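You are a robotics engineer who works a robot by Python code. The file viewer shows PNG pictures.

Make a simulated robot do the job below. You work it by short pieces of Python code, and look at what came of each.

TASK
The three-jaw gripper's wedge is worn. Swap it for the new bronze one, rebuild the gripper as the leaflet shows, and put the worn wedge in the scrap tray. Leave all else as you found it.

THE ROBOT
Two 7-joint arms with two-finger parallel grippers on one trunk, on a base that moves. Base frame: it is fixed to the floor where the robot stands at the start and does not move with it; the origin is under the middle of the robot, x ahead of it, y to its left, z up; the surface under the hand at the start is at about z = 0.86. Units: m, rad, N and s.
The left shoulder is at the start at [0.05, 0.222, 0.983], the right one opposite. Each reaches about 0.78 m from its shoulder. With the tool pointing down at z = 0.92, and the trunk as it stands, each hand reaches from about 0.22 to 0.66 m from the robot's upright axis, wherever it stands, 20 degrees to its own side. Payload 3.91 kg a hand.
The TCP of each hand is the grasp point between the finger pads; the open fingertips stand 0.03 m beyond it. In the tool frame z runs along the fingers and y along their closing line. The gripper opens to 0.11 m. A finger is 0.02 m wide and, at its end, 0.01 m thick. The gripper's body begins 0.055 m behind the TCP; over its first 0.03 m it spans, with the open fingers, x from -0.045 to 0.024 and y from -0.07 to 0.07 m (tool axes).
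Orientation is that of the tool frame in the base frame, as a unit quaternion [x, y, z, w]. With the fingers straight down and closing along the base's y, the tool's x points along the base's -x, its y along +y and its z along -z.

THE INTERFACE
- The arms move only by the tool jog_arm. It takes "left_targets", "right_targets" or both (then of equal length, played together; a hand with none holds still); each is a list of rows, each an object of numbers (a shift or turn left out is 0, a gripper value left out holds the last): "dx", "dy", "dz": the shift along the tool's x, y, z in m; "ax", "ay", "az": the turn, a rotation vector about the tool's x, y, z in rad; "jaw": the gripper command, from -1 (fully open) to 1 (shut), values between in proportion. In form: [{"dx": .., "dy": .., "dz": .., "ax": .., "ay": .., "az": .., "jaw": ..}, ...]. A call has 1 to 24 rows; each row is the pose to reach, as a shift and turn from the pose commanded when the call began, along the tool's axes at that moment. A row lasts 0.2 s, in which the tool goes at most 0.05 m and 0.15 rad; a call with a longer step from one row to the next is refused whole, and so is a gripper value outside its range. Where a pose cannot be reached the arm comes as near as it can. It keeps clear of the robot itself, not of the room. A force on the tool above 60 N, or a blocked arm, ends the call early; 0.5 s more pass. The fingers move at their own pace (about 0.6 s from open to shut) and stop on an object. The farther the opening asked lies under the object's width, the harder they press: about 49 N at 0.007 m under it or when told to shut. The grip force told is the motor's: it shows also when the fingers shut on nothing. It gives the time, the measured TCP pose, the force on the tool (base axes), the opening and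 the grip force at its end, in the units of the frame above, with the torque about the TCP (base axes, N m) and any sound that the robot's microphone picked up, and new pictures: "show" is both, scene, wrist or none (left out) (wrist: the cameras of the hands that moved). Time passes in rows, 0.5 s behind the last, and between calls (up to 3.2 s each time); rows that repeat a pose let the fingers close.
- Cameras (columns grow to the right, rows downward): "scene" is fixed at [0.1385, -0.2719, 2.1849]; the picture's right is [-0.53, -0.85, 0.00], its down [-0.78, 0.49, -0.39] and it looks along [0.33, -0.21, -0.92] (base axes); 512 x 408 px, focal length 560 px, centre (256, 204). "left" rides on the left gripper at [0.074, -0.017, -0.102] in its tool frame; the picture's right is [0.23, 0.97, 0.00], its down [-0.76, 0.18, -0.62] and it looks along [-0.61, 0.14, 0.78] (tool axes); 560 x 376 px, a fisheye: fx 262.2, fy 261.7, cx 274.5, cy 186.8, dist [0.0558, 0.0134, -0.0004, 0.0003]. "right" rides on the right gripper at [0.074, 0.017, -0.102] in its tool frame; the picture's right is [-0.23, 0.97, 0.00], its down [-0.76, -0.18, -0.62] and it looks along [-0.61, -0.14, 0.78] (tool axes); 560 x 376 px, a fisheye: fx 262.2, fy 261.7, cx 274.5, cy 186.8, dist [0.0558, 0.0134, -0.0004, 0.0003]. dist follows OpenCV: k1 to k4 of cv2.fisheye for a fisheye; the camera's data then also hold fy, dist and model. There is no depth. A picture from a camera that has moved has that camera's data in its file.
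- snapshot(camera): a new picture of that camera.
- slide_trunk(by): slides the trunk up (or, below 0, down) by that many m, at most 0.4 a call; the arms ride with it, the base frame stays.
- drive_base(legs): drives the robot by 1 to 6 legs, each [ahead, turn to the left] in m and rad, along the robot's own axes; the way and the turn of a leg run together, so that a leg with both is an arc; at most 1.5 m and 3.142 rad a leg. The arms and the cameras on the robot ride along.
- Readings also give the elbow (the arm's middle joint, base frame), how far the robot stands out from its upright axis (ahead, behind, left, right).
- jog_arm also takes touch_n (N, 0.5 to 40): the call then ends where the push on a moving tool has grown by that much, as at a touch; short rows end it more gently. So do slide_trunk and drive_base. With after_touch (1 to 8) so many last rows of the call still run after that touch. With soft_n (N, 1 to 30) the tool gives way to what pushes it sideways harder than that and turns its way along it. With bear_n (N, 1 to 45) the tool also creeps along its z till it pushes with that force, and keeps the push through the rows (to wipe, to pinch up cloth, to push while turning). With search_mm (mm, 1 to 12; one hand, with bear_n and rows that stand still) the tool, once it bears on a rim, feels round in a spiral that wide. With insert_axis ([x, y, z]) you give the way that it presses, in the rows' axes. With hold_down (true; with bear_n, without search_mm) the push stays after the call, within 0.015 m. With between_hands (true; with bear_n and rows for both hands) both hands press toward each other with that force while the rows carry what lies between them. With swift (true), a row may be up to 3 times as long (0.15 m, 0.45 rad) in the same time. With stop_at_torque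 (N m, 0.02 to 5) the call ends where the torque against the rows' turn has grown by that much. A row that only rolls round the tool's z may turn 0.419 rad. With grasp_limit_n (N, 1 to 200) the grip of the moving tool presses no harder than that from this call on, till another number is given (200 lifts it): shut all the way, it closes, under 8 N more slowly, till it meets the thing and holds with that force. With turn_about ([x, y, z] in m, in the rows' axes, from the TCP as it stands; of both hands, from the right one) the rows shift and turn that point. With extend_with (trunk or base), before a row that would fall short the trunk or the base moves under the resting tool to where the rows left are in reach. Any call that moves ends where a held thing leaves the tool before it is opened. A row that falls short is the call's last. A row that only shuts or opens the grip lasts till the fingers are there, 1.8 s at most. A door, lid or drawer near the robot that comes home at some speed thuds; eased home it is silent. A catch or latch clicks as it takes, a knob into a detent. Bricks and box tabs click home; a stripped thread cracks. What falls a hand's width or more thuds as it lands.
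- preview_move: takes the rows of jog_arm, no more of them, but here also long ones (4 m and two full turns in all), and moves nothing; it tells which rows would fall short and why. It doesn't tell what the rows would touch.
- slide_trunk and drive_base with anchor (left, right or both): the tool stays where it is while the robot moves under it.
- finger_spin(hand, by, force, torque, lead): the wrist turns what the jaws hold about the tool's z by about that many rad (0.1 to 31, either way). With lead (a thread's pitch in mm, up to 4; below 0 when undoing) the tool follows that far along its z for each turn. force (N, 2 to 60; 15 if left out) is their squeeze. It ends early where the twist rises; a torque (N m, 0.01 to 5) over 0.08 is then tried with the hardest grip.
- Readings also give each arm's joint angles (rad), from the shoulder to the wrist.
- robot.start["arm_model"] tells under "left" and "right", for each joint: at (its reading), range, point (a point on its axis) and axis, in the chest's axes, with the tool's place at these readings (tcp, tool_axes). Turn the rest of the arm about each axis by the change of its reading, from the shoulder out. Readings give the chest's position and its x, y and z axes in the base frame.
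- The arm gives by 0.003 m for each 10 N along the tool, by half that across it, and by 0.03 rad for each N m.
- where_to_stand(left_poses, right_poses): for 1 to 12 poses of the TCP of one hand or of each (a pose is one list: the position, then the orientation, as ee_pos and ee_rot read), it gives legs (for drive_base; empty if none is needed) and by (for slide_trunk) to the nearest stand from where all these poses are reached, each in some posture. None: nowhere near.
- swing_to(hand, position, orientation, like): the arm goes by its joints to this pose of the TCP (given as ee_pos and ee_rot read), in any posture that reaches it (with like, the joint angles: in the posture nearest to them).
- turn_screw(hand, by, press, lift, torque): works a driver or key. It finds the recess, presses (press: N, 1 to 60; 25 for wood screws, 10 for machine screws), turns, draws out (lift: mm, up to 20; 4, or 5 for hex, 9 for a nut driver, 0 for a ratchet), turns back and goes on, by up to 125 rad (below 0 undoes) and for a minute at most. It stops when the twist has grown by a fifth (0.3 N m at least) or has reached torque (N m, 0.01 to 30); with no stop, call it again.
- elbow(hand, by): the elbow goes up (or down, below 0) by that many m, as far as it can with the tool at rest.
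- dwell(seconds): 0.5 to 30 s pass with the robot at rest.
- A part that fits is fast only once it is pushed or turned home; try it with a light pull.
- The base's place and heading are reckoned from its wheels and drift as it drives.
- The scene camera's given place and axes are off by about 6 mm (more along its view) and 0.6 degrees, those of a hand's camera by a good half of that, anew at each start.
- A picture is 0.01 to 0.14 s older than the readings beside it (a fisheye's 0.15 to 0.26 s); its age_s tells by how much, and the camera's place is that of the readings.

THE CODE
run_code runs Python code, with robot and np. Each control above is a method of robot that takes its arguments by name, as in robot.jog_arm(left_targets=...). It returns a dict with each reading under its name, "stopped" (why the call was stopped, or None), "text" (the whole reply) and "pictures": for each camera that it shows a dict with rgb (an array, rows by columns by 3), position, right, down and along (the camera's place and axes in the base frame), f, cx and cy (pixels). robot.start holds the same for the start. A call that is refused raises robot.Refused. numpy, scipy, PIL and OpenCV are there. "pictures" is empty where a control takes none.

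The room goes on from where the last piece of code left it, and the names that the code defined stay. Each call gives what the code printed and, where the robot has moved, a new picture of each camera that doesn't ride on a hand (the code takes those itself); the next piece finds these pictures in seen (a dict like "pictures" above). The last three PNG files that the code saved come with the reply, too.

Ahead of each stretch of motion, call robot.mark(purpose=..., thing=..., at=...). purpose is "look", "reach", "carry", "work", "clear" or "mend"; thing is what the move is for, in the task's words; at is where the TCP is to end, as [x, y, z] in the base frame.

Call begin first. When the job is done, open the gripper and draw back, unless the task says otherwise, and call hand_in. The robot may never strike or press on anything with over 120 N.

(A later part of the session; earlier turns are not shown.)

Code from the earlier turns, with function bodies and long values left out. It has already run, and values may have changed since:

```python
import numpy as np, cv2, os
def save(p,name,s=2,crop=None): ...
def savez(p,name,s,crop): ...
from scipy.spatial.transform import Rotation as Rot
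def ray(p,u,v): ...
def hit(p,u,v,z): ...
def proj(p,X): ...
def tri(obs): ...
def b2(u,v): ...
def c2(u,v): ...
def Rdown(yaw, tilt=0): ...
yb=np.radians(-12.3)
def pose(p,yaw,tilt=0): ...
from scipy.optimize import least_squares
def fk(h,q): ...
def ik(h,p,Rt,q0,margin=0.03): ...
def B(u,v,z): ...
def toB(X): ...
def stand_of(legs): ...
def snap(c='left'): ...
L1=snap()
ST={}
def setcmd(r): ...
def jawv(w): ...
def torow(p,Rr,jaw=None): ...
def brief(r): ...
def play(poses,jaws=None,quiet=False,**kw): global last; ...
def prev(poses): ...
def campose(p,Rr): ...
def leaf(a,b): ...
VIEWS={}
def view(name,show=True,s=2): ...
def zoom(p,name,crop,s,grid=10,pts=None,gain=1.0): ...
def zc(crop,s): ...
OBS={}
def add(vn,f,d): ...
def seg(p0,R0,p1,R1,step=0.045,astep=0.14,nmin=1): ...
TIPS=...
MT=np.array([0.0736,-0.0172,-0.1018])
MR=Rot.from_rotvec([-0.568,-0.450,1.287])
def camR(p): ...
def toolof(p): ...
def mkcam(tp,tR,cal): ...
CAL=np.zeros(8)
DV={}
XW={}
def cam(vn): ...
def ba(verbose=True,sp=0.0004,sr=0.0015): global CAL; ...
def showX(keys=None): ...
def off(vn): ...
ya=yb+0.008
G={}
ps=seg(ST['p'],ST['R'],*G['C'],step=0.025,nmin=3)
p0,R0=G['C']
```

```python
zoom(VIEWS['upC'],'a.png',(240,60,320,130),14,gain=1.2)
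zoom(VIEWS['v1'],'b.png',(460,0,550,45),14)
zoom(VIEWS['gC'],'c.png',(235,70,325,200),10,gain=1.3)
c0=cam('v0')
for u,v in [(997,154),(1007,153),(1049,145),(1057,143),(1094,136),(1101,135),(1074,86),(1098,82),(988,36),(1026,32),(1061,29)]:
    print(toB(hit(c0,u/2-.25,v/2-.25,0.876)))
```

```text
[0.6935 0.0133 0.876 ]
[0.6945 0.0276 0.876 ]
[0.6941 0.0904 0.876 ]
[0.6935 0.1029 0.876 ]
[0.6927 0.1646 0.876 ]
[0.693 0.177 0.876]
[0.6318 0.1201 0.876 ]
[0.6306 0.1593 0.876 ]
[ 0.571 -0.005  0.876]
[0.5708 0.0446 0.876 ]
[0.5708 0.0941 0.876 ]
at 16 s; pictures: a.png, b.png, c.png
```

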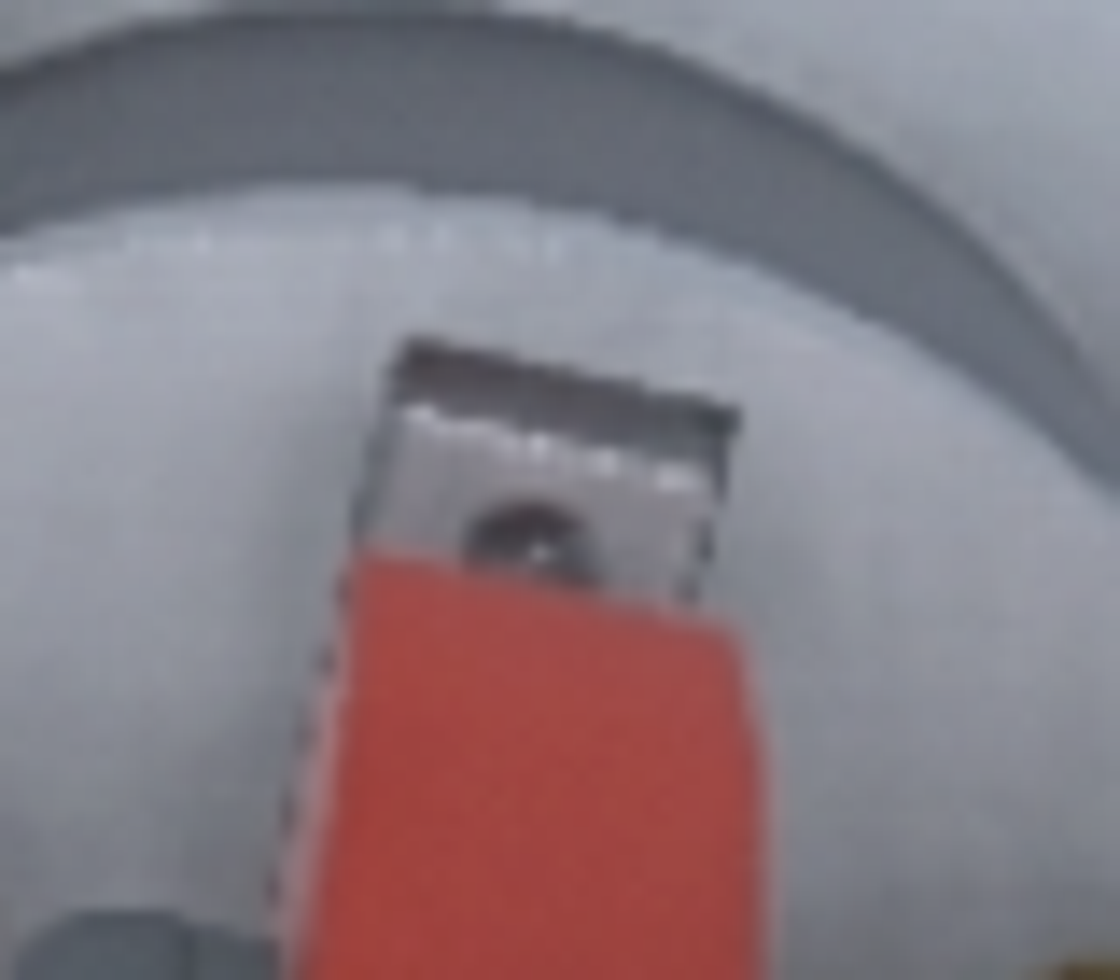

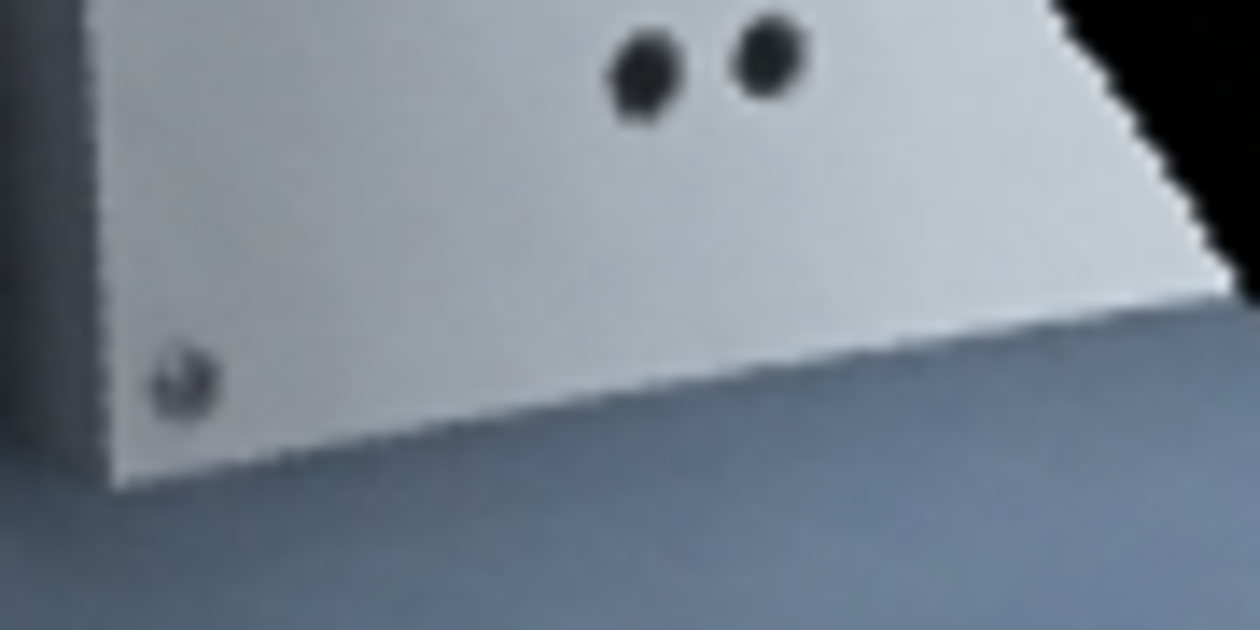

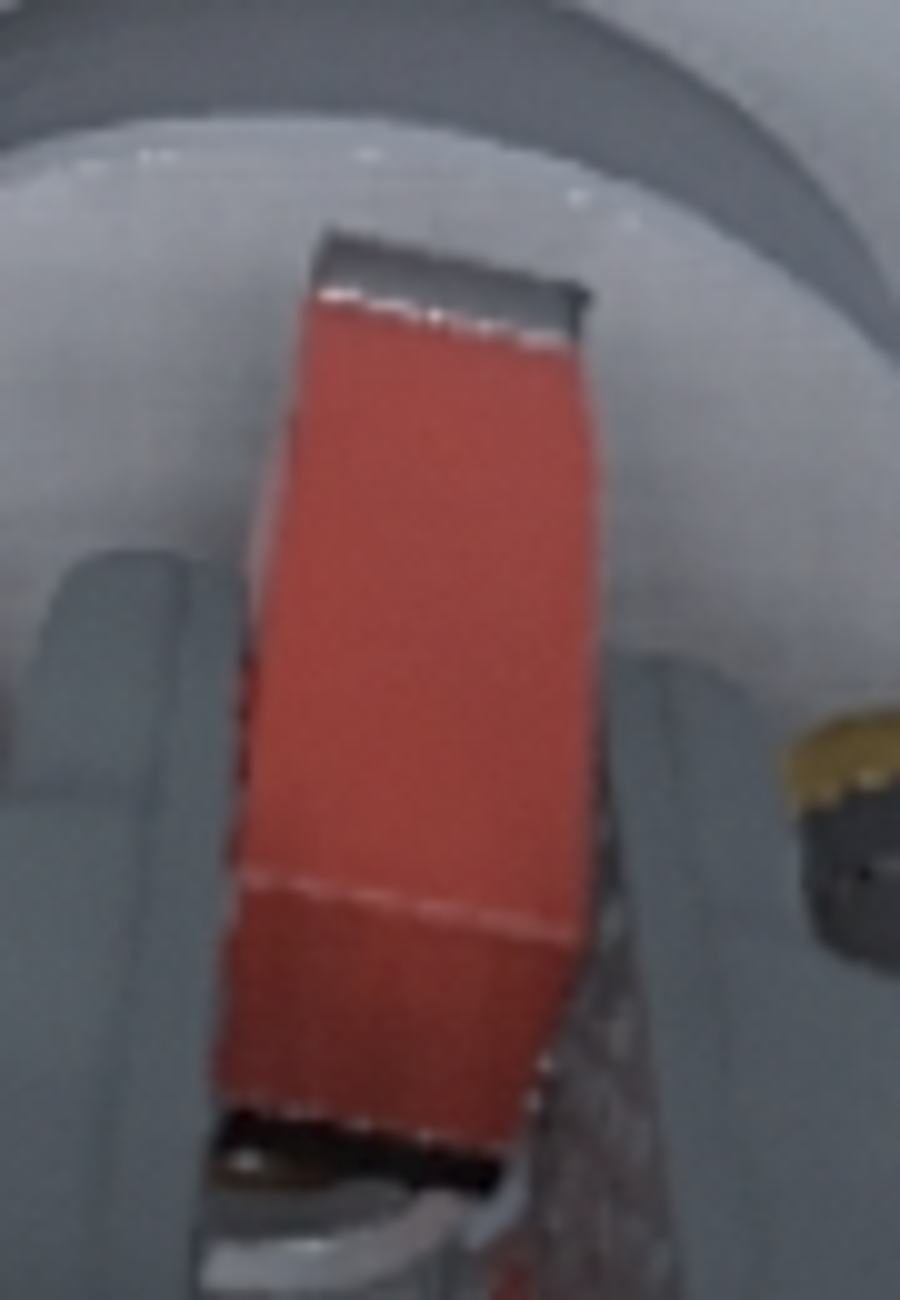

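```python
def toolof(p):
    Rt=camR(p)*MR.inv();a=p['position']-Rt.apply(MT)
    if 'cp' in p and not p.get('contact'):
        d=(a+p['tp'])/2-p['cp'];e=((Rt*p['cR'].inv()).as_rotvec()+(p['tR']*p['cR'].inv()).as_rotvec())/2
        w=0.6
        return p['cp']+w*d,Rot.from_rotvec(w*e)*p['cR']
    return (a+p['tp'])/2,Rot.from_rotvec((p['tR']*Rt.inv()).as_rotvec()/2)*Rt
f3=zc((0,0),3)
add('gC',f3,dict(sLF=(878,70),pBR=(1263,59),sLB=(1131,346),sRF=(524,477),wtop=(1463,553),blueL=(546,103),sil=(461,229),blueR=(400,329),greenR=(337,435),nutF=(618,444)))
add('upC',f3,dict(sLF=(875,65),pBR=(1232,51),sLB=(1113,321),sRF=(540,446),wtop=(1436,522),blueL=(573,92),sil=(493,206),blueR=(431,299),greenR=(369,401),nutF=(638,398),nutL=(974,465)))
add('gC',zc((235,70),10),dict(slC1=(322,228),slC2=(592,286),C1=(243,877),C2=(580,938),C3=(515,1148),C4=(218,1097)))
add('upC',zc((240,60),14),dict(slC1=(402,337),slC2=(743,410)))
add('v2',zc((180,60),8),dict(slC1=(720,112),slC2=(893,149)))
add('v1',zc((240,0),6),dict(slC1=(878,65)))
add('v1',zc((460,0),14),dict(h1a=(645,77),h1b=(768,57),pBR=(184,383)))
DV={};ba();showX()
for z in [0.918,0.92,0.922,0.924]:
    print(z,toB(hit(cam('upC'),*zc((240,60),14)(532,560),z)),[toB(hit(cam('gC'),*zc((235,70),10)(*q),z)) for q in [(312,298),(580,350)]],[toB(hit(cam('upC'),*zc((240,60),14)(*q),z)) for q in [(395,412),(712,482)]])
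print([toB(hit(cam('v1'),*OBS[k]['v1'],0.876)) for k in ('h1a','h1b')])
```

```text
cal [-2.78  0.68  4.28 -3.02  4.12  4.56  0.17  0.08] sd [0.49 0.44 1.08 3.27 2.43 2.22 0.2  0.96]
gC rms 0.36 [-0.1  0.2  0.8  0.4  0.7 -0.7] [('C3', [1.0, 0.4]), ('C4', [-1.5, -0.1])]
upC rms 0.20 [ 0.1  0.1 -1.8  0.1 -0.5  0.5] []
v0 rms 0.21 [-0.1  0.3 -0.   1.4  0.1  0.6] []
v1 rms 0.23 [ 0.5 -1.1 -0.  -1.  -0.4 -0.3] []
v2 rms 0.28 [-0.3  0.   0.2 -0.7  0.2  0.3] [('C4', [1.0, -0.1])]
tips [[-0.6, -0.2], [0.4, -0.7], [0.3, -0.1], [-0.2, 0.7], [1.0, 0.7], [-0.6, -0.2]]
nutF [ 0.6544 -0.2037  0.9523] 5
nutR [ 0.7231 -0.2427  0.9529] 3
nutL [ 0.7229 -0.1634  0.9517] 4
rod [ 0.7001 -0.203   0.944 ] 3
sRF [ 0.6522 -0.2902  0.8674] 5
sRB [ 0.7655 -0.2889  0.8677] 2
pBR [ 0.7149 -0.0366  0.8775] 5
wtop [ 0.9034 -0.0595  0.904 ] 5
B1 [ 0.6707 -0.2373  0.9873] 2
B2 [ 0.6769 -0.2256  0.9876] 2
B3 [ 0.6928 -0.2333  0.9866] 2
B4 [ 0.686  -0.2452  0.9861] 2
C1 [ 0.6702 -0.1699  0.9861] 4
C2 [ 0.6847 -0.1615  0.9855] 4
C3 [ 0.6925 -0.1731  0.9847] 4
C4 [ 0.6778 -0.1815  0.9851] 4
A1 [ 0.7303 -0.2116  0.9839] 3
A2 [ 0.7301 -0.1946  0.9846] 3
A3 [ 0.7408 -0.1953  0.9894] 2
A4 [ 0.7442 -0.2115  0.9845] 3
sLB [ 0.7625 -0.1164  0.8705] 4
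sLF [ 0.6506 -0.1172  0.8673] 4
blueL [ 0.5975 -0.1693  0.9125] 4
sil [ 0.5982 -0.2043  0.9154] 4
blueR [ 0.5978 -0.2387  0.9129] 4
greenR [ 0.5982 -0.2735  0.9216] 4
slC1 [ 0.6639 -0.159   0.9276] 4
slC2 [ 0.6784 -0.1495  0.9297] 3
0.918 [ 0.6796 -0.1655  0.918 ] [array([ 0.6687, -0.1655,  0.918 ]), array([ 0.6847, -0.1556,  0.918 ])] [array([ 0.6684, -0.1645,  0.918 ]), array([ 0.6834, -0.1556,  0.918 ])]
0.92 [ 0.6791 -0.165   0.92  ] [array([ 0.6683, -0.165 ,  0.92  ]), array([ 0.6841, -0.1551,  0.92  ])] [array([ 0.668, -0.164,  0.92 ]), array([ 0.6829, -0.1552,  0.92  ])]
0.922 [ 0.6785 -0.1645  0.922 ] [array([ 0.6678, -0.1644,  0.922 ]), array([ 0.6834, -0.1547,  0.922 ])] [array([ 0.6676, -0.1635,  0.922 ]), array([ 0.6823, -0.1548,  0.922 ])]
0.924 [ 0.678 -0.164  0.924] [array([ 0.6674, -0.1639,  0.924 ]), array([ 0.6828, -0.1543,  0.924 ])] [array([ 0.6672, -0.163 ,  0.924 ]), array([ 0.6817, -0.1544,  0.924 ])]
[array([0.695, 0.014, 0.876]), array([0.6947, 0.0279, 0.876 ])]
at 16 s; pictures: none, as the robot has not moved
```

```python
def path(wps,step=0.04,astep=0.13,rad=0.02,start=0.5,end=(0.55,0.12)):
    """wps: list of (p,R) after the present pose; corners rounded; returns rows"""
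    W=[(ST['p'],ST['R'])]+[(np.asarray(p,float),Rr) for p,Rr in wps]
    R0=W[0][1];Q=np.array([np.r_[p,(Rr*R0.inv()).as_rotvec()] for p,Rr in W])
    pts=[Q[0]]
    def line(a,b):
        for s in np.linspace(0,1,60)[1:]: pts.append(a+(b-a)*s)
    cur=Q[0]
    for i in range(1,len(Q)-1):
        l0=np.linalg.norm((Q[i]-Q[i-1])[:3]);l1=np.linalg.norm((Q[i+1]-Q[i])[:3])
        a=Q[i]+(Q[i-1]-Q[i])*min(0.5,rad/max(l0,1e-6));b=Q[i]+(Q[i+1]-Q[i])*min(0.5,rad/max(l1,1e-6))
        line(cur,a)
        for s in np.linspace(0,1,30)[1:]: pts.append((1-s)**2*a+2*s*(1-s)*Q[i]+s*s*b)
        cur=b
    line(cur,Q[-1]);pts=np.array(pts);D=np.diff(pts,axis=0)
    c=np.r_[0,np.cumsum(np.maximum(np.linalg.norm(D[:,:3],axis=1)/step,np.linalg.norm(D[:,3:],axis=1)/astep))];c+=np.arange(len(c))*1e-9
    tot=c[-1];ends=[start] if start else [];fixed=sum(ends)+sum(end)
    n=max(0,int(np.ceil(tot-fixed)));w=np.array(ends+[1.0]*n+list(end));w=w/w.sum()*tot
    out=[]
    for s in np.cumsum(w):
        q=np.array([np.interp(s,c,pts[:,j]) for j in range(6)]);out.append((q[:3],Rot.from_rotvec(q[3:])*R0))
    return out
Rp=Rdown(yb-np.pi/2)
ps=path([(B(0.68,-0.17,1.04),G['C'][1]),(B(0.688,-0.09,1.035),Rdown(yb-1.3)),(B(0.695,0.002,0.975),Rp)]);print(len(ps));rr=prev(ps)
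if 'every row' in rr['text']:
    r=play(ps);print(r['left_joint angles'],toB(np.array(r['left_elbow'])))
    p=view('p1',s=3);off('p1')
```

```text
8
every row is in reach
t 17.9 B [0.6947 0.0016 0.9765] dcmd mm [-0.3 -0.4  1.5] drot [-0.003 -0.003 -0.001] F [ 0.1 -0.1 -0.1] T [ 0.01  0.06 -0.01] gap 0.0174 grip 32.6 stop None
    ["left joints allow a turn about the tool's z of: [2.443, -3.491]"]
[2.398, 1.623, -2.033, 2.105, 1.726, -1.899, -0.513] [0.5434 0.2302 1.0705]
p1 cam-derived - cmd [-0.3  0.1  0.8] [-1.6 -1.2 -0.3] read - cmd [-0.3 -0.4  1.5]
at 18 s; pictures: scene, p1.png
```

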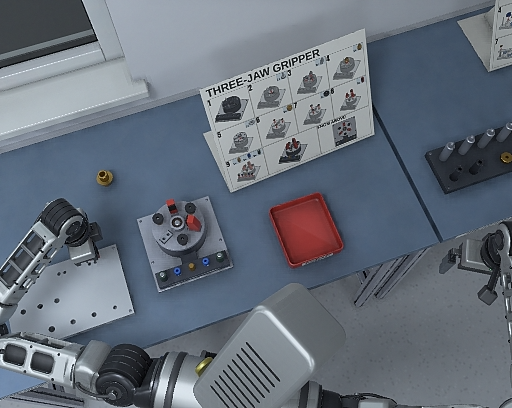

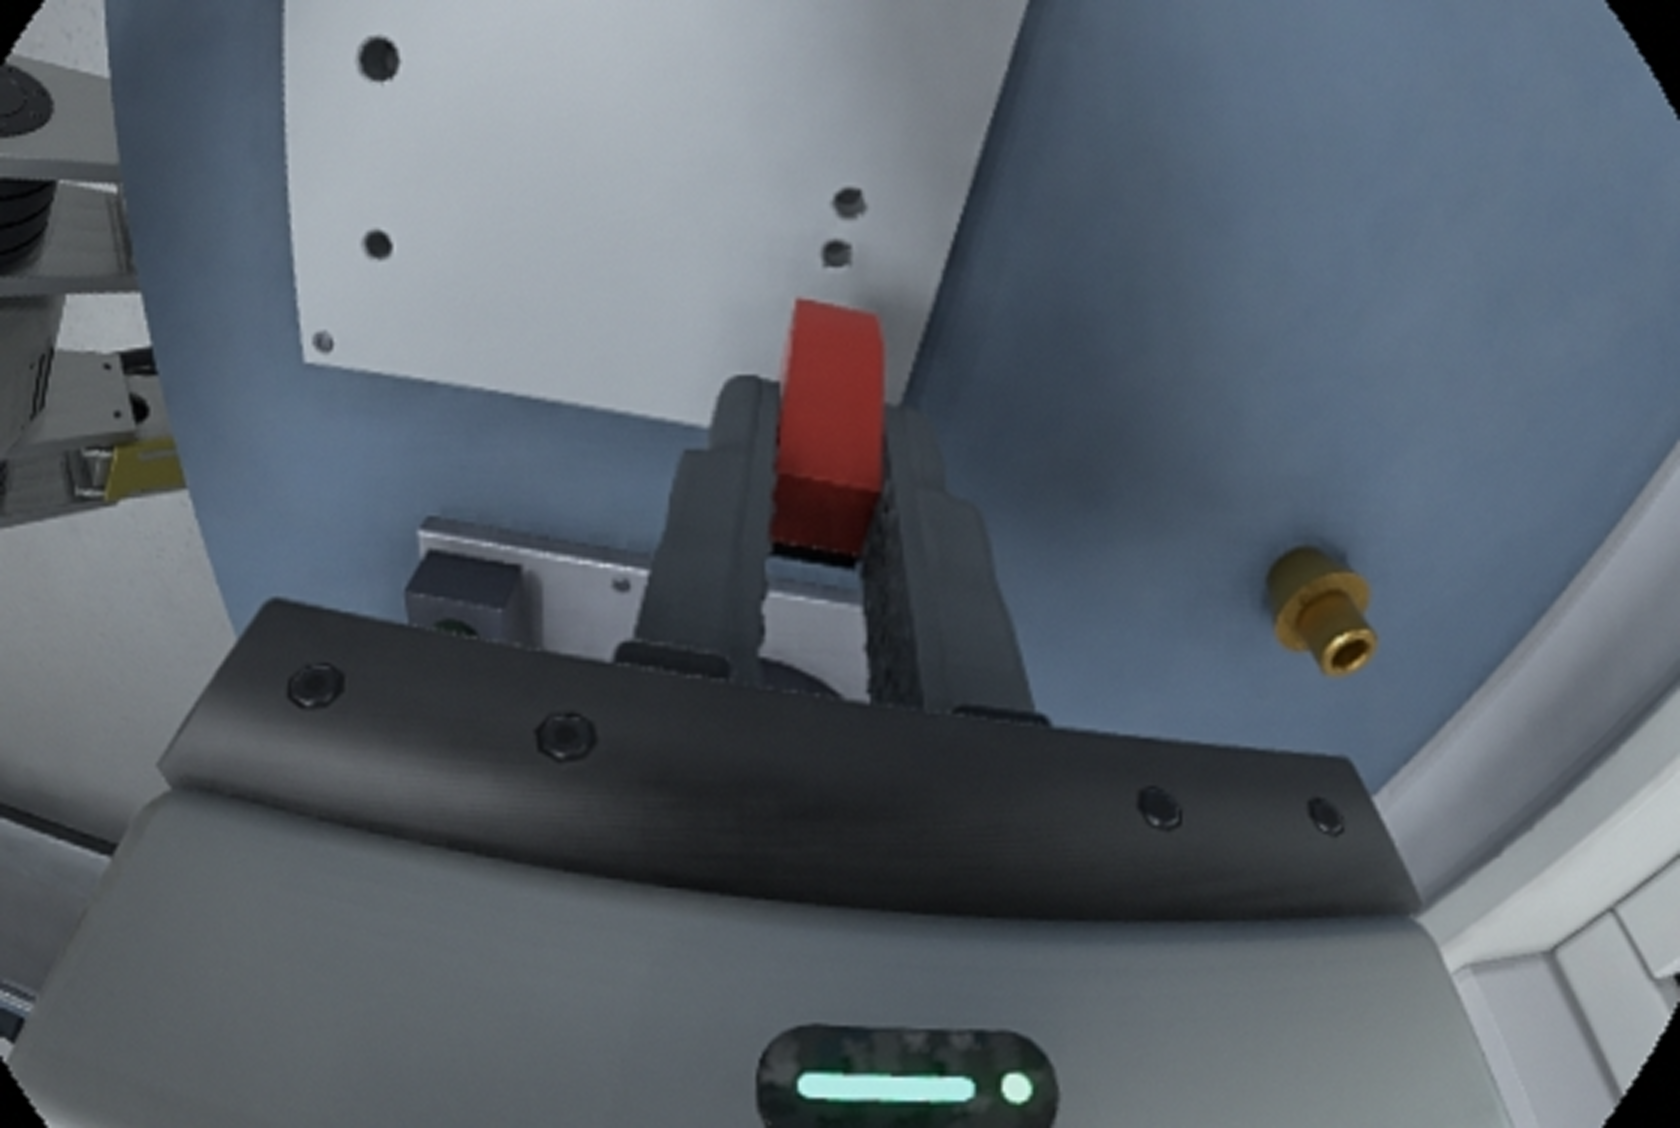

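```python
def blob(p,u,v,r=9,thr=0.5):
    g=p['rgb'].astype(float).mean(2);u0,v0=int(round(u)),int(round(v))
    a,b=max(0,v0-r),max(0,u0-r)
    w=g[a:v0+r+1,b:u0+r+1];s=8
    W=cv2.resize(w,None,fx=s,fy=s,interpolation=cv2.INTER_CUBIC)
    bg=np.median(np.r_[w[0],w[-1],w[:,0],w[:,-1]]);lo=np.percentile(W[W<bg-0.3*(bg-W.min())],60)
    m=(W<bg-thr*(bg-lo)).astype(np.uint8)
    cs,_=cv2.findContours(m,cv2.RETR_EXTERNAL,cv2.CHAIN_APPROX_NONE)
    ctr=np.array([(u-b+.5)*s,(v-a+.5)*s])
    cs=[c for c in cs if len(c)>20];c=min(cs,key=lambda c:np.linalg.norm(c[:,0].mean(0)-ctr))
    c=cv2.convexHull(c)[:,0].astype(float);pts=(c+.5)/s-.5+[b,a]
    e=cv2.fitEllipse(pts.astype(np.float32));return np.array(e[0]),pts
def circ(c,pts,z):
    Q=np.array([toB(hit(c,u,v,z))[:2] for u,v in pts]);A=np.c_[2*Q,np.ones(len(Q))]
    s=np.linalg.lstsq(A,(Q**2).sum(1),rcond=None)[0];return s[:2],2*np.sqrt(s[2]+s[0]**2+s[1]**2)
H={}
for k,q in dict(h1b=(849,202),h1a=(836,253),f1=(378,244),f2=(379,59),pFR=(323,342)).items():
    ce,pts=blob(VIEWS['p1'],*f3(*q));OBS.setdefault(k,{})['p1']=tuple(ce);H[k]=pts
for k,q in dict(f1=(988,36),f2=(1026,32)).items():
    ce,pts=blob(VIEWS['v0'],q[0]/2-.25,q[1]/2-.25,r=5);OBS[k]['v0']=tuple(ce)
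for k in ('h1a','h1b'):
    ce,pts=blob(VIEWS['v1'],*OBS[k]['v1'],r=5);OBS[k]['v1']=tuple(ce);print(k,'v1',circ(cam('v1'),pts,0.876))
add('p1',f3,dict(wtop=(1349,651),sLF=(621,583)))
ba();showX(['h1a','h1b','f1','f2','pBR','wtop','rod'])
for k in H: print(k,circ(cam('p1'),H[k],0.876))
zoom(VIEWS['p1'],'a.png',(250,50,310,110),14)
savez(seen['scene'],'b.png',14,(145,195,215,265))
```

```text
h1a v1 (array([0.695, 0.014]), np.float64(0.008102471051831948))
h1b v1 (array([0.6948, 0.028 ]), np.float64(0.007824809661229639))
cal [-2.58  0.61  4.32 -4.35  4.64  3.38  0.19  0.07] sd [0.47 0.41 1.08 3.21 2.09 1.96 0.21 0.96]
gC rms 0.36 [-0.1  0.3  0.7  0.6  0.9 -0.7] [('C3', [1.0, 0.4]), ('C4', [-1.5, -0.1])]
p1 rms 0.21 [ 0.1 -0.3  0.2 -1.1 -0.4  1.9] []
upC rms 0.21 [ 0.   0.3 -1.9  0.4 -0.3  0.4] []
v0 rms 0.22 [-0.2  0.2  0.1  1.1  0.5  0.7] []
v1 rms 0.24 [ 0.4 -1.  -0.2 -1.3 -0.6 -1.6] []
v2 rms 0.28 [-0.3  0.2  0.1 -0.2  0.2  0.1] [('C4', [1.0, -0.1])]
tips [[-0.5, -0.3], [0.4, -0.7], [0.3, 0.0], [-0.4, 0.8], [1.0, 0.7], [-0.6, -0.2]]
h1a [0.6961 0.0156 0.8735] 2
h1b [0.696  0.0296 0.8736] 2
f1 [ 0.5717 -0.0032  0.8725] 2
f2 [0.5717 0.0469 0.8722] 2
pBR [ 0.7152 -0.036   0.8762] 5
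wtop [ 0.9042 -0.059   0.9032] 6
rod [ 0.7002 -0.203   0.9436] 3
h1b (array([0.696 , 0.0301]), np.float64(0.008331172152959471))
h1a (array([0.696 , 0.0162]), np.float64(0.008156851482184752))
f1 (array([ 0.5734, -0.0019]), np.float64(0.008505044139808852))
f2 (array([0.5736, 0.0474]), np.float64(0.01134011299970833))
pFR (array([ 0.5535, -0.0342]), np.float64(0.005688595683412219))
at 18 s; pictures: a.png, b.png
```

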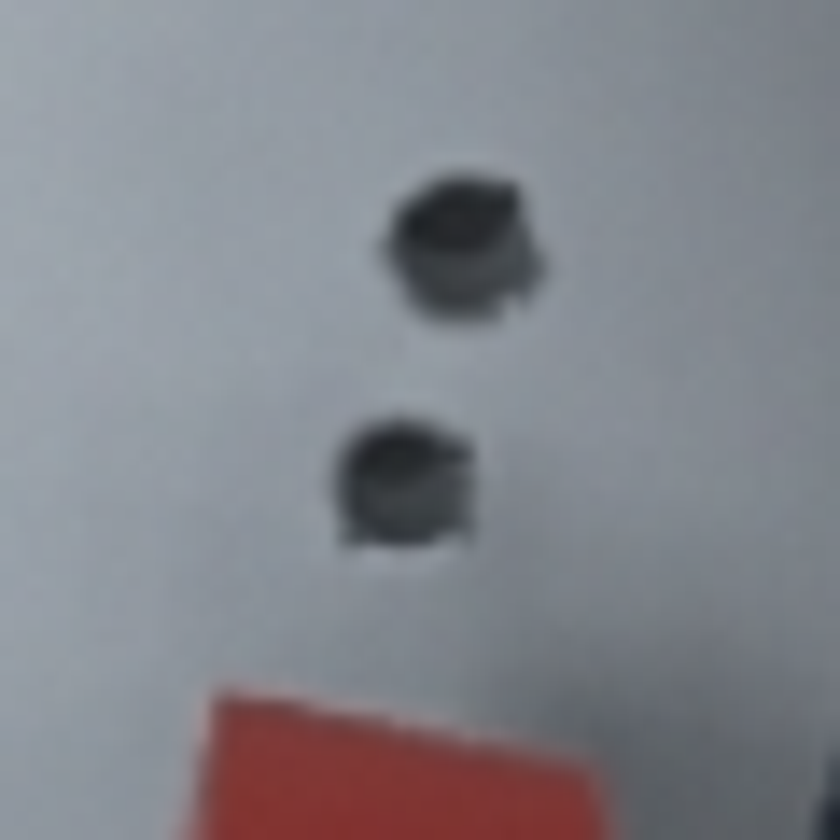

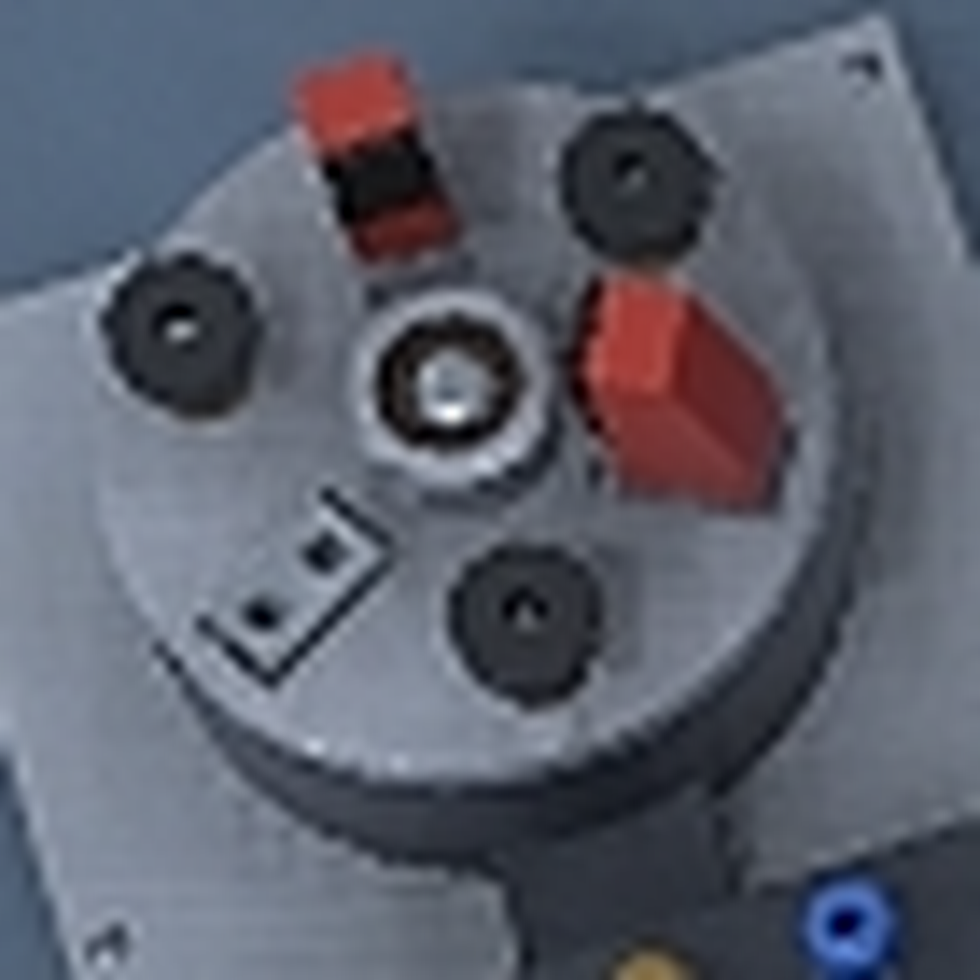

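```python
def toolpose(vn):
    tp,tR=toolof(VIEWS[vn]);d=DV.get(vn,np.zeros(6));return tp+d[:3],Rot.from_rotvec(d[3:])*tR
tp,tR=toolpose('gC')
for z in (0.926,0.928,0.930):
    h=hit(cam('upC'),*zc((240,60),14)(532,560),z);print(z,toB(h),tR.inv().apply(h-tp))
h=hit(cam('upC'),*zc((240,60),14)(532,560),0.928);pin=tR.inv().apply(h-tp)
tp1,tR1=toolpose('p1');print('true-cmd',toB(tp1-ST['p'])*1000,(tR1*ST['R'].inv()).as_rotvec())
tgt=XW['h1b']-tR1.apply(pin)-(tp1-ST['p']);print(toB(tgt))
PL={}
PL['C']=(tgt,Rp)
robot.mark(purpose="carry",thing="red finger",at=tgt.tolist())
r=play(path([(tgt+[0,0,0.018],Rp)],step=0.02,start=None))
r=play([(tgt+[0,0,z],Rp) for z in (0.012,0.008,0.004,0.0,-0.003)],touch_n=4)
p=view('p1d',s=2)
```

```text
0.926 [ 0.6774 -0.1634  0.926 ] [0.0068 0.0013 0.0668]
0.928 [ 0.6769 -0.1629  0.928 ] [0.0075 0.0011 0.0648]
0.93 [ 0.6764 -0.1624  0.93  ] [0.0082 0.0009 0.0628]
true-cmd [-0.176  -0.1759  1.0144] [-0.0027 -0.0016  0.0017]
[0.6949 0.0224 0.9374]
t 18.8 B [0.6942 0.0219 0.9571] dcmd mm [-0.8 -0.5  1.7] drot [-0.003 -0.003  0.001] F [ 0.  -1.   0.1] T [ 0.   -0.01  0.01] gap 0.0174 grip 32.3 stop None
    ["left joints allow a turn about the tool's z of: [2.269, -3.491]"]
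t 20.4 B [0.694  0.0225 0.9418] dcmd mm [0. 0. 0.] drot [0. 0. 0.] F [ 1.1 -0.1  0.4] T [-0.02 -0.    0.01] gap 0.0174 grip 32.6 stop stopped in row 5 (left hand): the force on the tool changed by as much as was asked; the commanded pose now lies on the row's line, as far along as the tool got
    ["left joints allow a turn about the tool's z of: [2.269, -3.491]", "stopped in row 5 (left hand): the force on the tool changed by as much as was asked; the commanded pose now lies on the row's line, as far along as the tool got"]
at 20 s; pictures: scene, p1d.png
```

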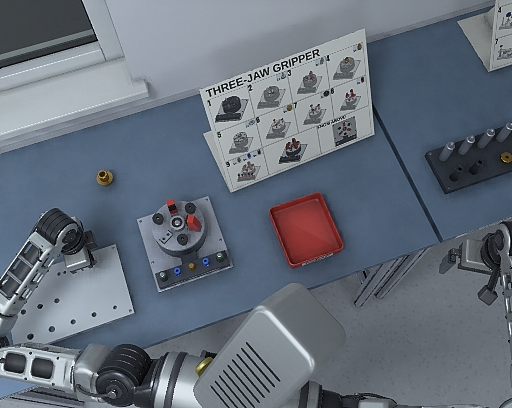

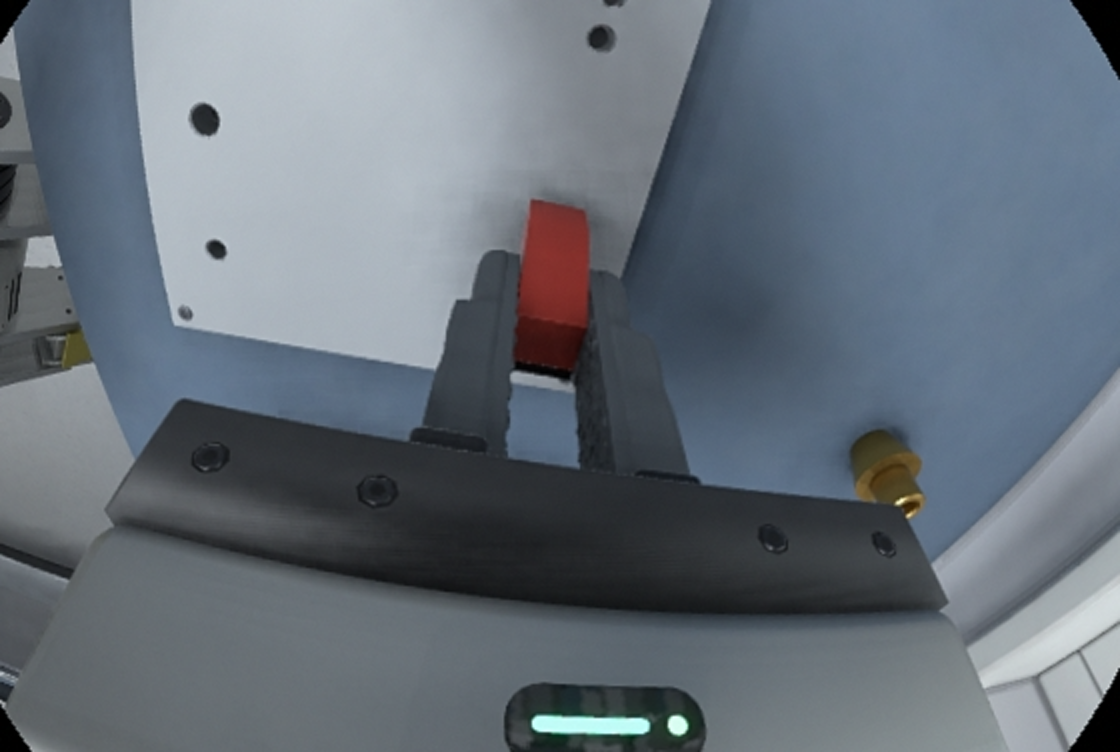

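```python
VIEWS['p1d']['contact']=True
zoom(VIEWS['gC'],'a.png',(170,150,240,225),12,gain=1.3)
zoom(VIEWS['v1'],'b.png',(280,25,350,90),12,gain=1.3)
zoom(VIEWS['p1d'],'c.png',(240,75,320,150),12,gain=1.2)
off('p1d')
```

```text
p1d cam-derived - cmd [-0.1  0.3  0.3] [ 0.2 -0.1 -0.7] read - cmd [0. 0. 0.]
at 20 s; pictures: a.png, b.png, c.png
```

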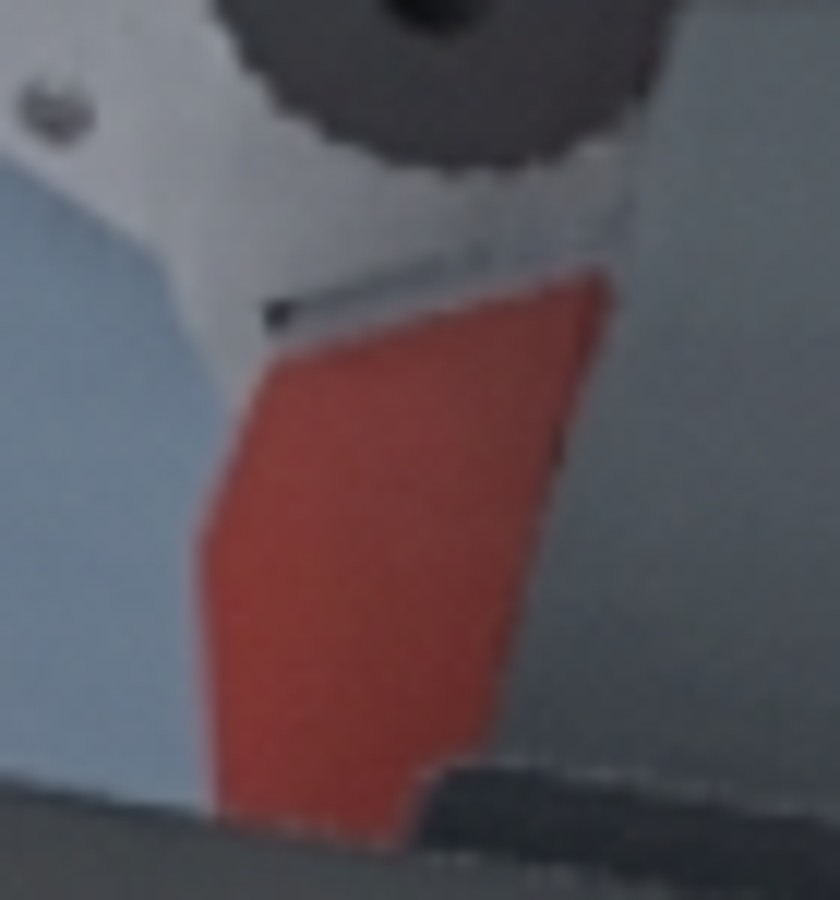

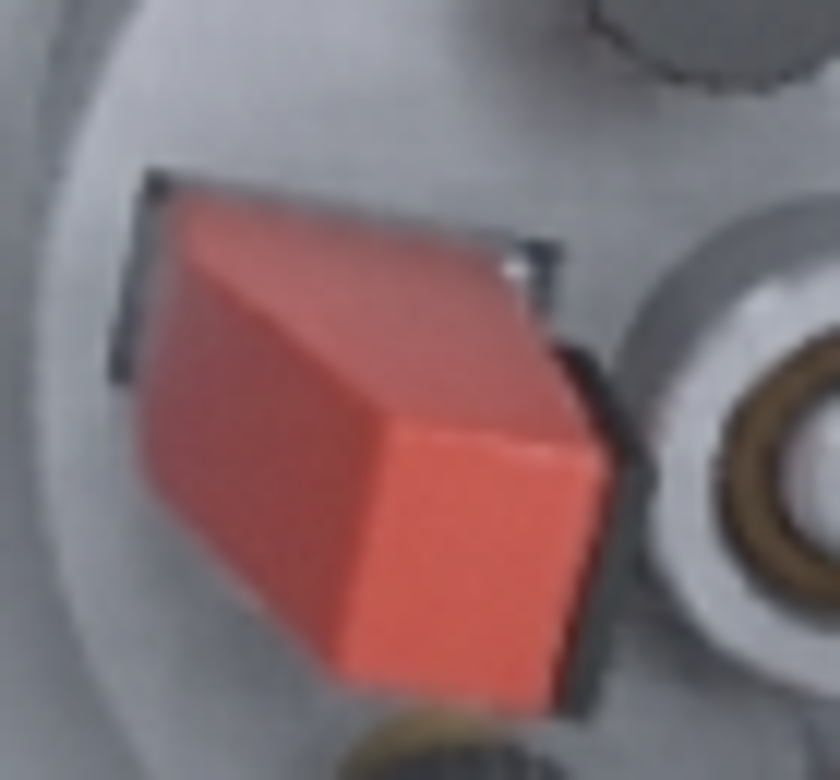

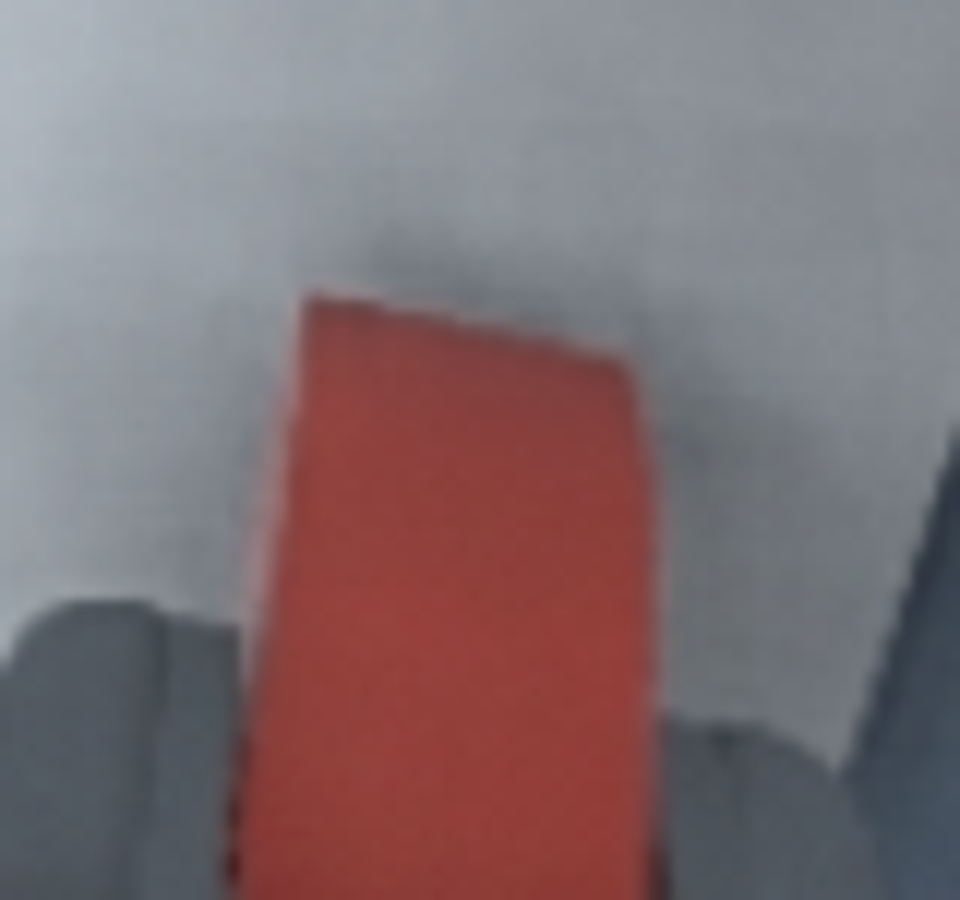

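```python
add('gC',zc((170,150),12),dict(Bo=(272,362),slB1=(262,308),Bi=(603,266)))
add('v1',zc((280,25),12),dict(Bo=(178,197),slB1=(147,172),Bi=(488,258)))
add('v0',zc((335,10),8),dict(Bo=(513,703)))
for k,q in dict(h2a=(600,37),f1=(216,249),f2=(205,119),pFR=(184,313)).items():
    ce,pts=blob(VIEWS['p1d'],q[0]/2-.25,q[1]/2-.25,r=10);OBS.setdefault(k,{})['p1d']=tuple(ce);H[k]=pts
ba();showX(['Bo','Bi','slB1','slC1','slC2','h1a','h1b','f1','f2','pFR'])
for vn in ('gC','p1d'): tp,tR=toolpose(vn);print(vn,toB(tp))
print(circ(cam('p1d'),H['h2a'],0.873))
```

```text
cal [-2.63  0.64  4.35 -4.24  4.38  3.82  0.18  0.07] sd [0.47 0.41 1.07 3.15 2.11 1.94 0.2  0.96]
gC rms 0.34 [-0.   0.3  0.7  0.5  0.8 -0.6] [('C3', [1.0, 0.4]), ('C4', [-1.6, -0.1])]
p1 rms 0.17 [-0.1 -1.   0.3 -1.3  0.1  4.4] []
p1d rms 0.11 [ 0.1  0.5 -0.2  0.2 -0.4 -1.1] []
upC rms 0.21 [ 0.1  0.2 -1.9  0.3 -0.4  0.4] []
v0 rms 0.21 [-0.2  0.2 -0.   1.3  0.6  0.4] []
v1 rms 0.23 [ 0.4 -1.1 -0.1 -1.2 -0.4 -1.4] []
v2 rms 0.27 [-0.2  0.1  0.1 -0.4  0.2  0.1] [('C4', [1.0, -0.1])]
tips [[-0.6, -0.3], [0.3, -0.7], [0.3, -0.0], [-0.3, 0.7], [1.0, 0.7], [-0.6, -0.2]]
Bo [ 0.6666 -0.2466  0.9328] 3
Bi [ 0.6784 -0.226   0.9323] 2
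slB1 [ 0.6652 -0.2482  0.927 ] 2
slC1 [ 0.664  -0.159   0.9271] 4
slC2 [ 0.6785 -0.1495  0.9293] 3
h1a [0.6959 0.015  0.8743] 2
h1b [0.6958 0.029  0.8744] 2
f1 [ 0.572  -0.0039  0.8735] 3
f2 [0.5719 0.046  0.8735] 3
pFR [ 0.5529 -0.0359  0.875 ] 2
gC [ 0.6798 -0.1701  0.9928]
p1d [0.6939 0.0233 0.9419]
(array([0.6951, 0.0898]), np.float64(0.008300516521447084))
at 20 s; pictures: none, as the robot has not moved
```

```python
ST['p']=np.array([tgt[0],tgt[1],0.941]);ST['R']=Rp
def descend(p,Rr,zs,touch=4,**kw):
    """vertical guarded move; keeps the planned xy and turn after a touch"""
    r=play([(np.array([p[0],p[1],z]),Rr) for z in zs],touch_n=touch,quiet=True,**kw)
    if r['stopped']:
        ST['p']=np.array([p[0],p[1],r['left_ee_pos'][2]-0.0005]);ST['R']=Rr
    r=dict(r);r['text']='\n'.join(l for l in r['text'].split('\n') if not l.startswith('stopped in'))
    if r['stopped']: r['stopped']=r['stopped'][:70]
    brief(r);return r
t2=ST['p']+B(0.0016,-0.0034,0)
robot.mark(purpose="mend",thing="red finger",at=[t2[0],t2[1],0.934])
r=play([(ST['p']+[0,0,0.002],Rp),(t2+[0,0,0.002],Rp)])
r=descend(t2,Rp,[0.940,0.937,0.934,0.931,0.929])
p=view('p1e',s=2);p['contact']=True
```

```text
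t 21.1 B [0.6962 0.019  0.9438] dcmd mm [-0.3 -0.   0.8] drot [-0.002 -0.001  0.001] F [-0.3  0.1 -1.2] T [ 0.   -0.01 -0.03] gap 0.0174 grip 32.5 stop None
    ["left joints allow a turn about the tool's z of: [2.269, -3.491]"]
t 22.7 B [0.6965 0.0184 0.9348] dcmd mm [-0.1 -0.6  0.5] drot [-0.003 -0.003  0.001] F [-0.3 -0.2  0.7] T [ 0.03 -0.01 -0.03] gap 0.0174 grip 32.6 stop stopped in row 5 (left hand): the force on the tool changed by as much
    ["left joints allow a turn about the tool's z of: [2.269, -3.491]"]
at 23 s; pictures: scene, p1e.png
```

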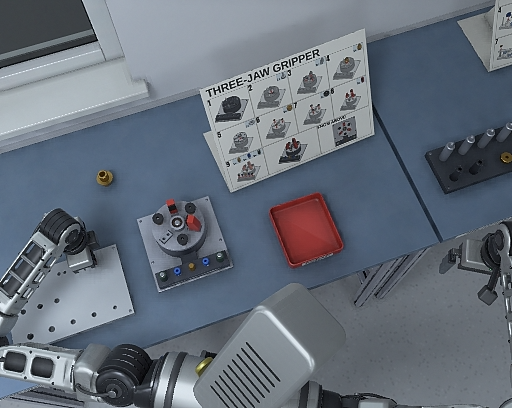

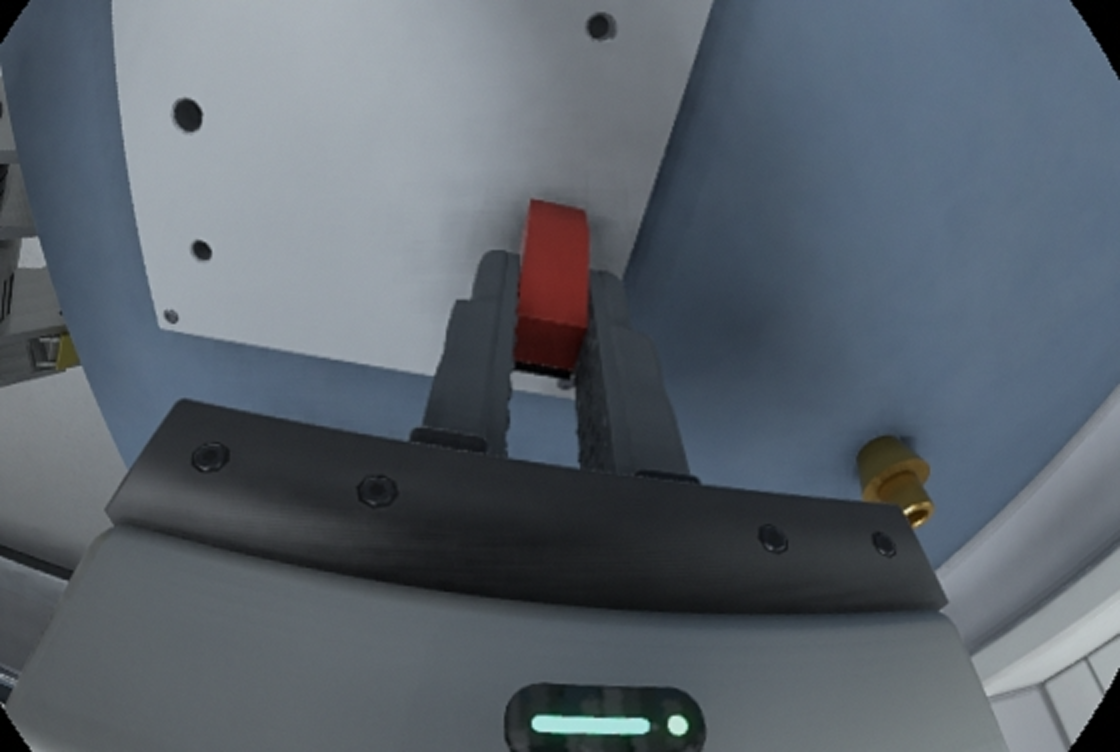

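```python
PL['C']=(ST['p'].copy(),Rp)
CT=np.array([0.7000,-0.2032])
def radial(r,deg,z): a=np.radians(deg)+0.008;return B(CT[0]+r*np.cos(a),CT[1]+r*np.sin(a),z)
G['A']=(radial(0.0386,0,0.992),Rdown(ya));G['B']=(radial(0.0386,-120,0.992),Rdown(ya+np.pi/3))
def up(P,z): return (np.array([P[0][0],P[0][1],z]),P[1])
def here(): return (ST['p'].copy(),ST['R'])
def release(w,thing,z):
    robot.mark(purpose="clear",thing=thing,at=up(here(),z)[0].tolist())
    return play([here()],jawv(w),quiet=True)
def run(ps,jaws=None,**kw):
    rr=robot.preview_move(left_targets=[torow(p,Rr) for p,Rr in ps])
    if 'every row' not in rr['text']: raise RuntimeError(rr['text'])
    return play(ps,jaws,**kw)
ps=path([up(here(),0.985),(B(0.72,-0.08,1.04),Rdown(yb-0.75)),up(G['A'],1.04),G['A']],rad=0.025);print(len(ps))
prev(ps)
release(0.04,"red finger",0.985)
robot.mark(purpose="reach",thing="red finger",at=G['A'][0].tolist())
r=run(ps)
p=view('aA',s=3);off('aA')
```

```text
16
every row is in reach
t 27.0 B [ 0.7376 -0.2026  0.9922] dcmd mm [-1.   0.3  0.2] drot [-0.002 -0.002  0.   ] F [ 0.3  0.4 -0.5] T [ 0.   -0.02  0.01] gap 0.0401 grip 0.2 stop None
    ["left joints allow a turn about the tool's z of: [4.363, -1.745]"]
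aA cam-derived - cmd [-0.7  0.3  0. ] [-0.5 -0.7  0.6] read - cmd [-1.   0.3  0.2]
at 27 s; pictures: scene, aA.png
```

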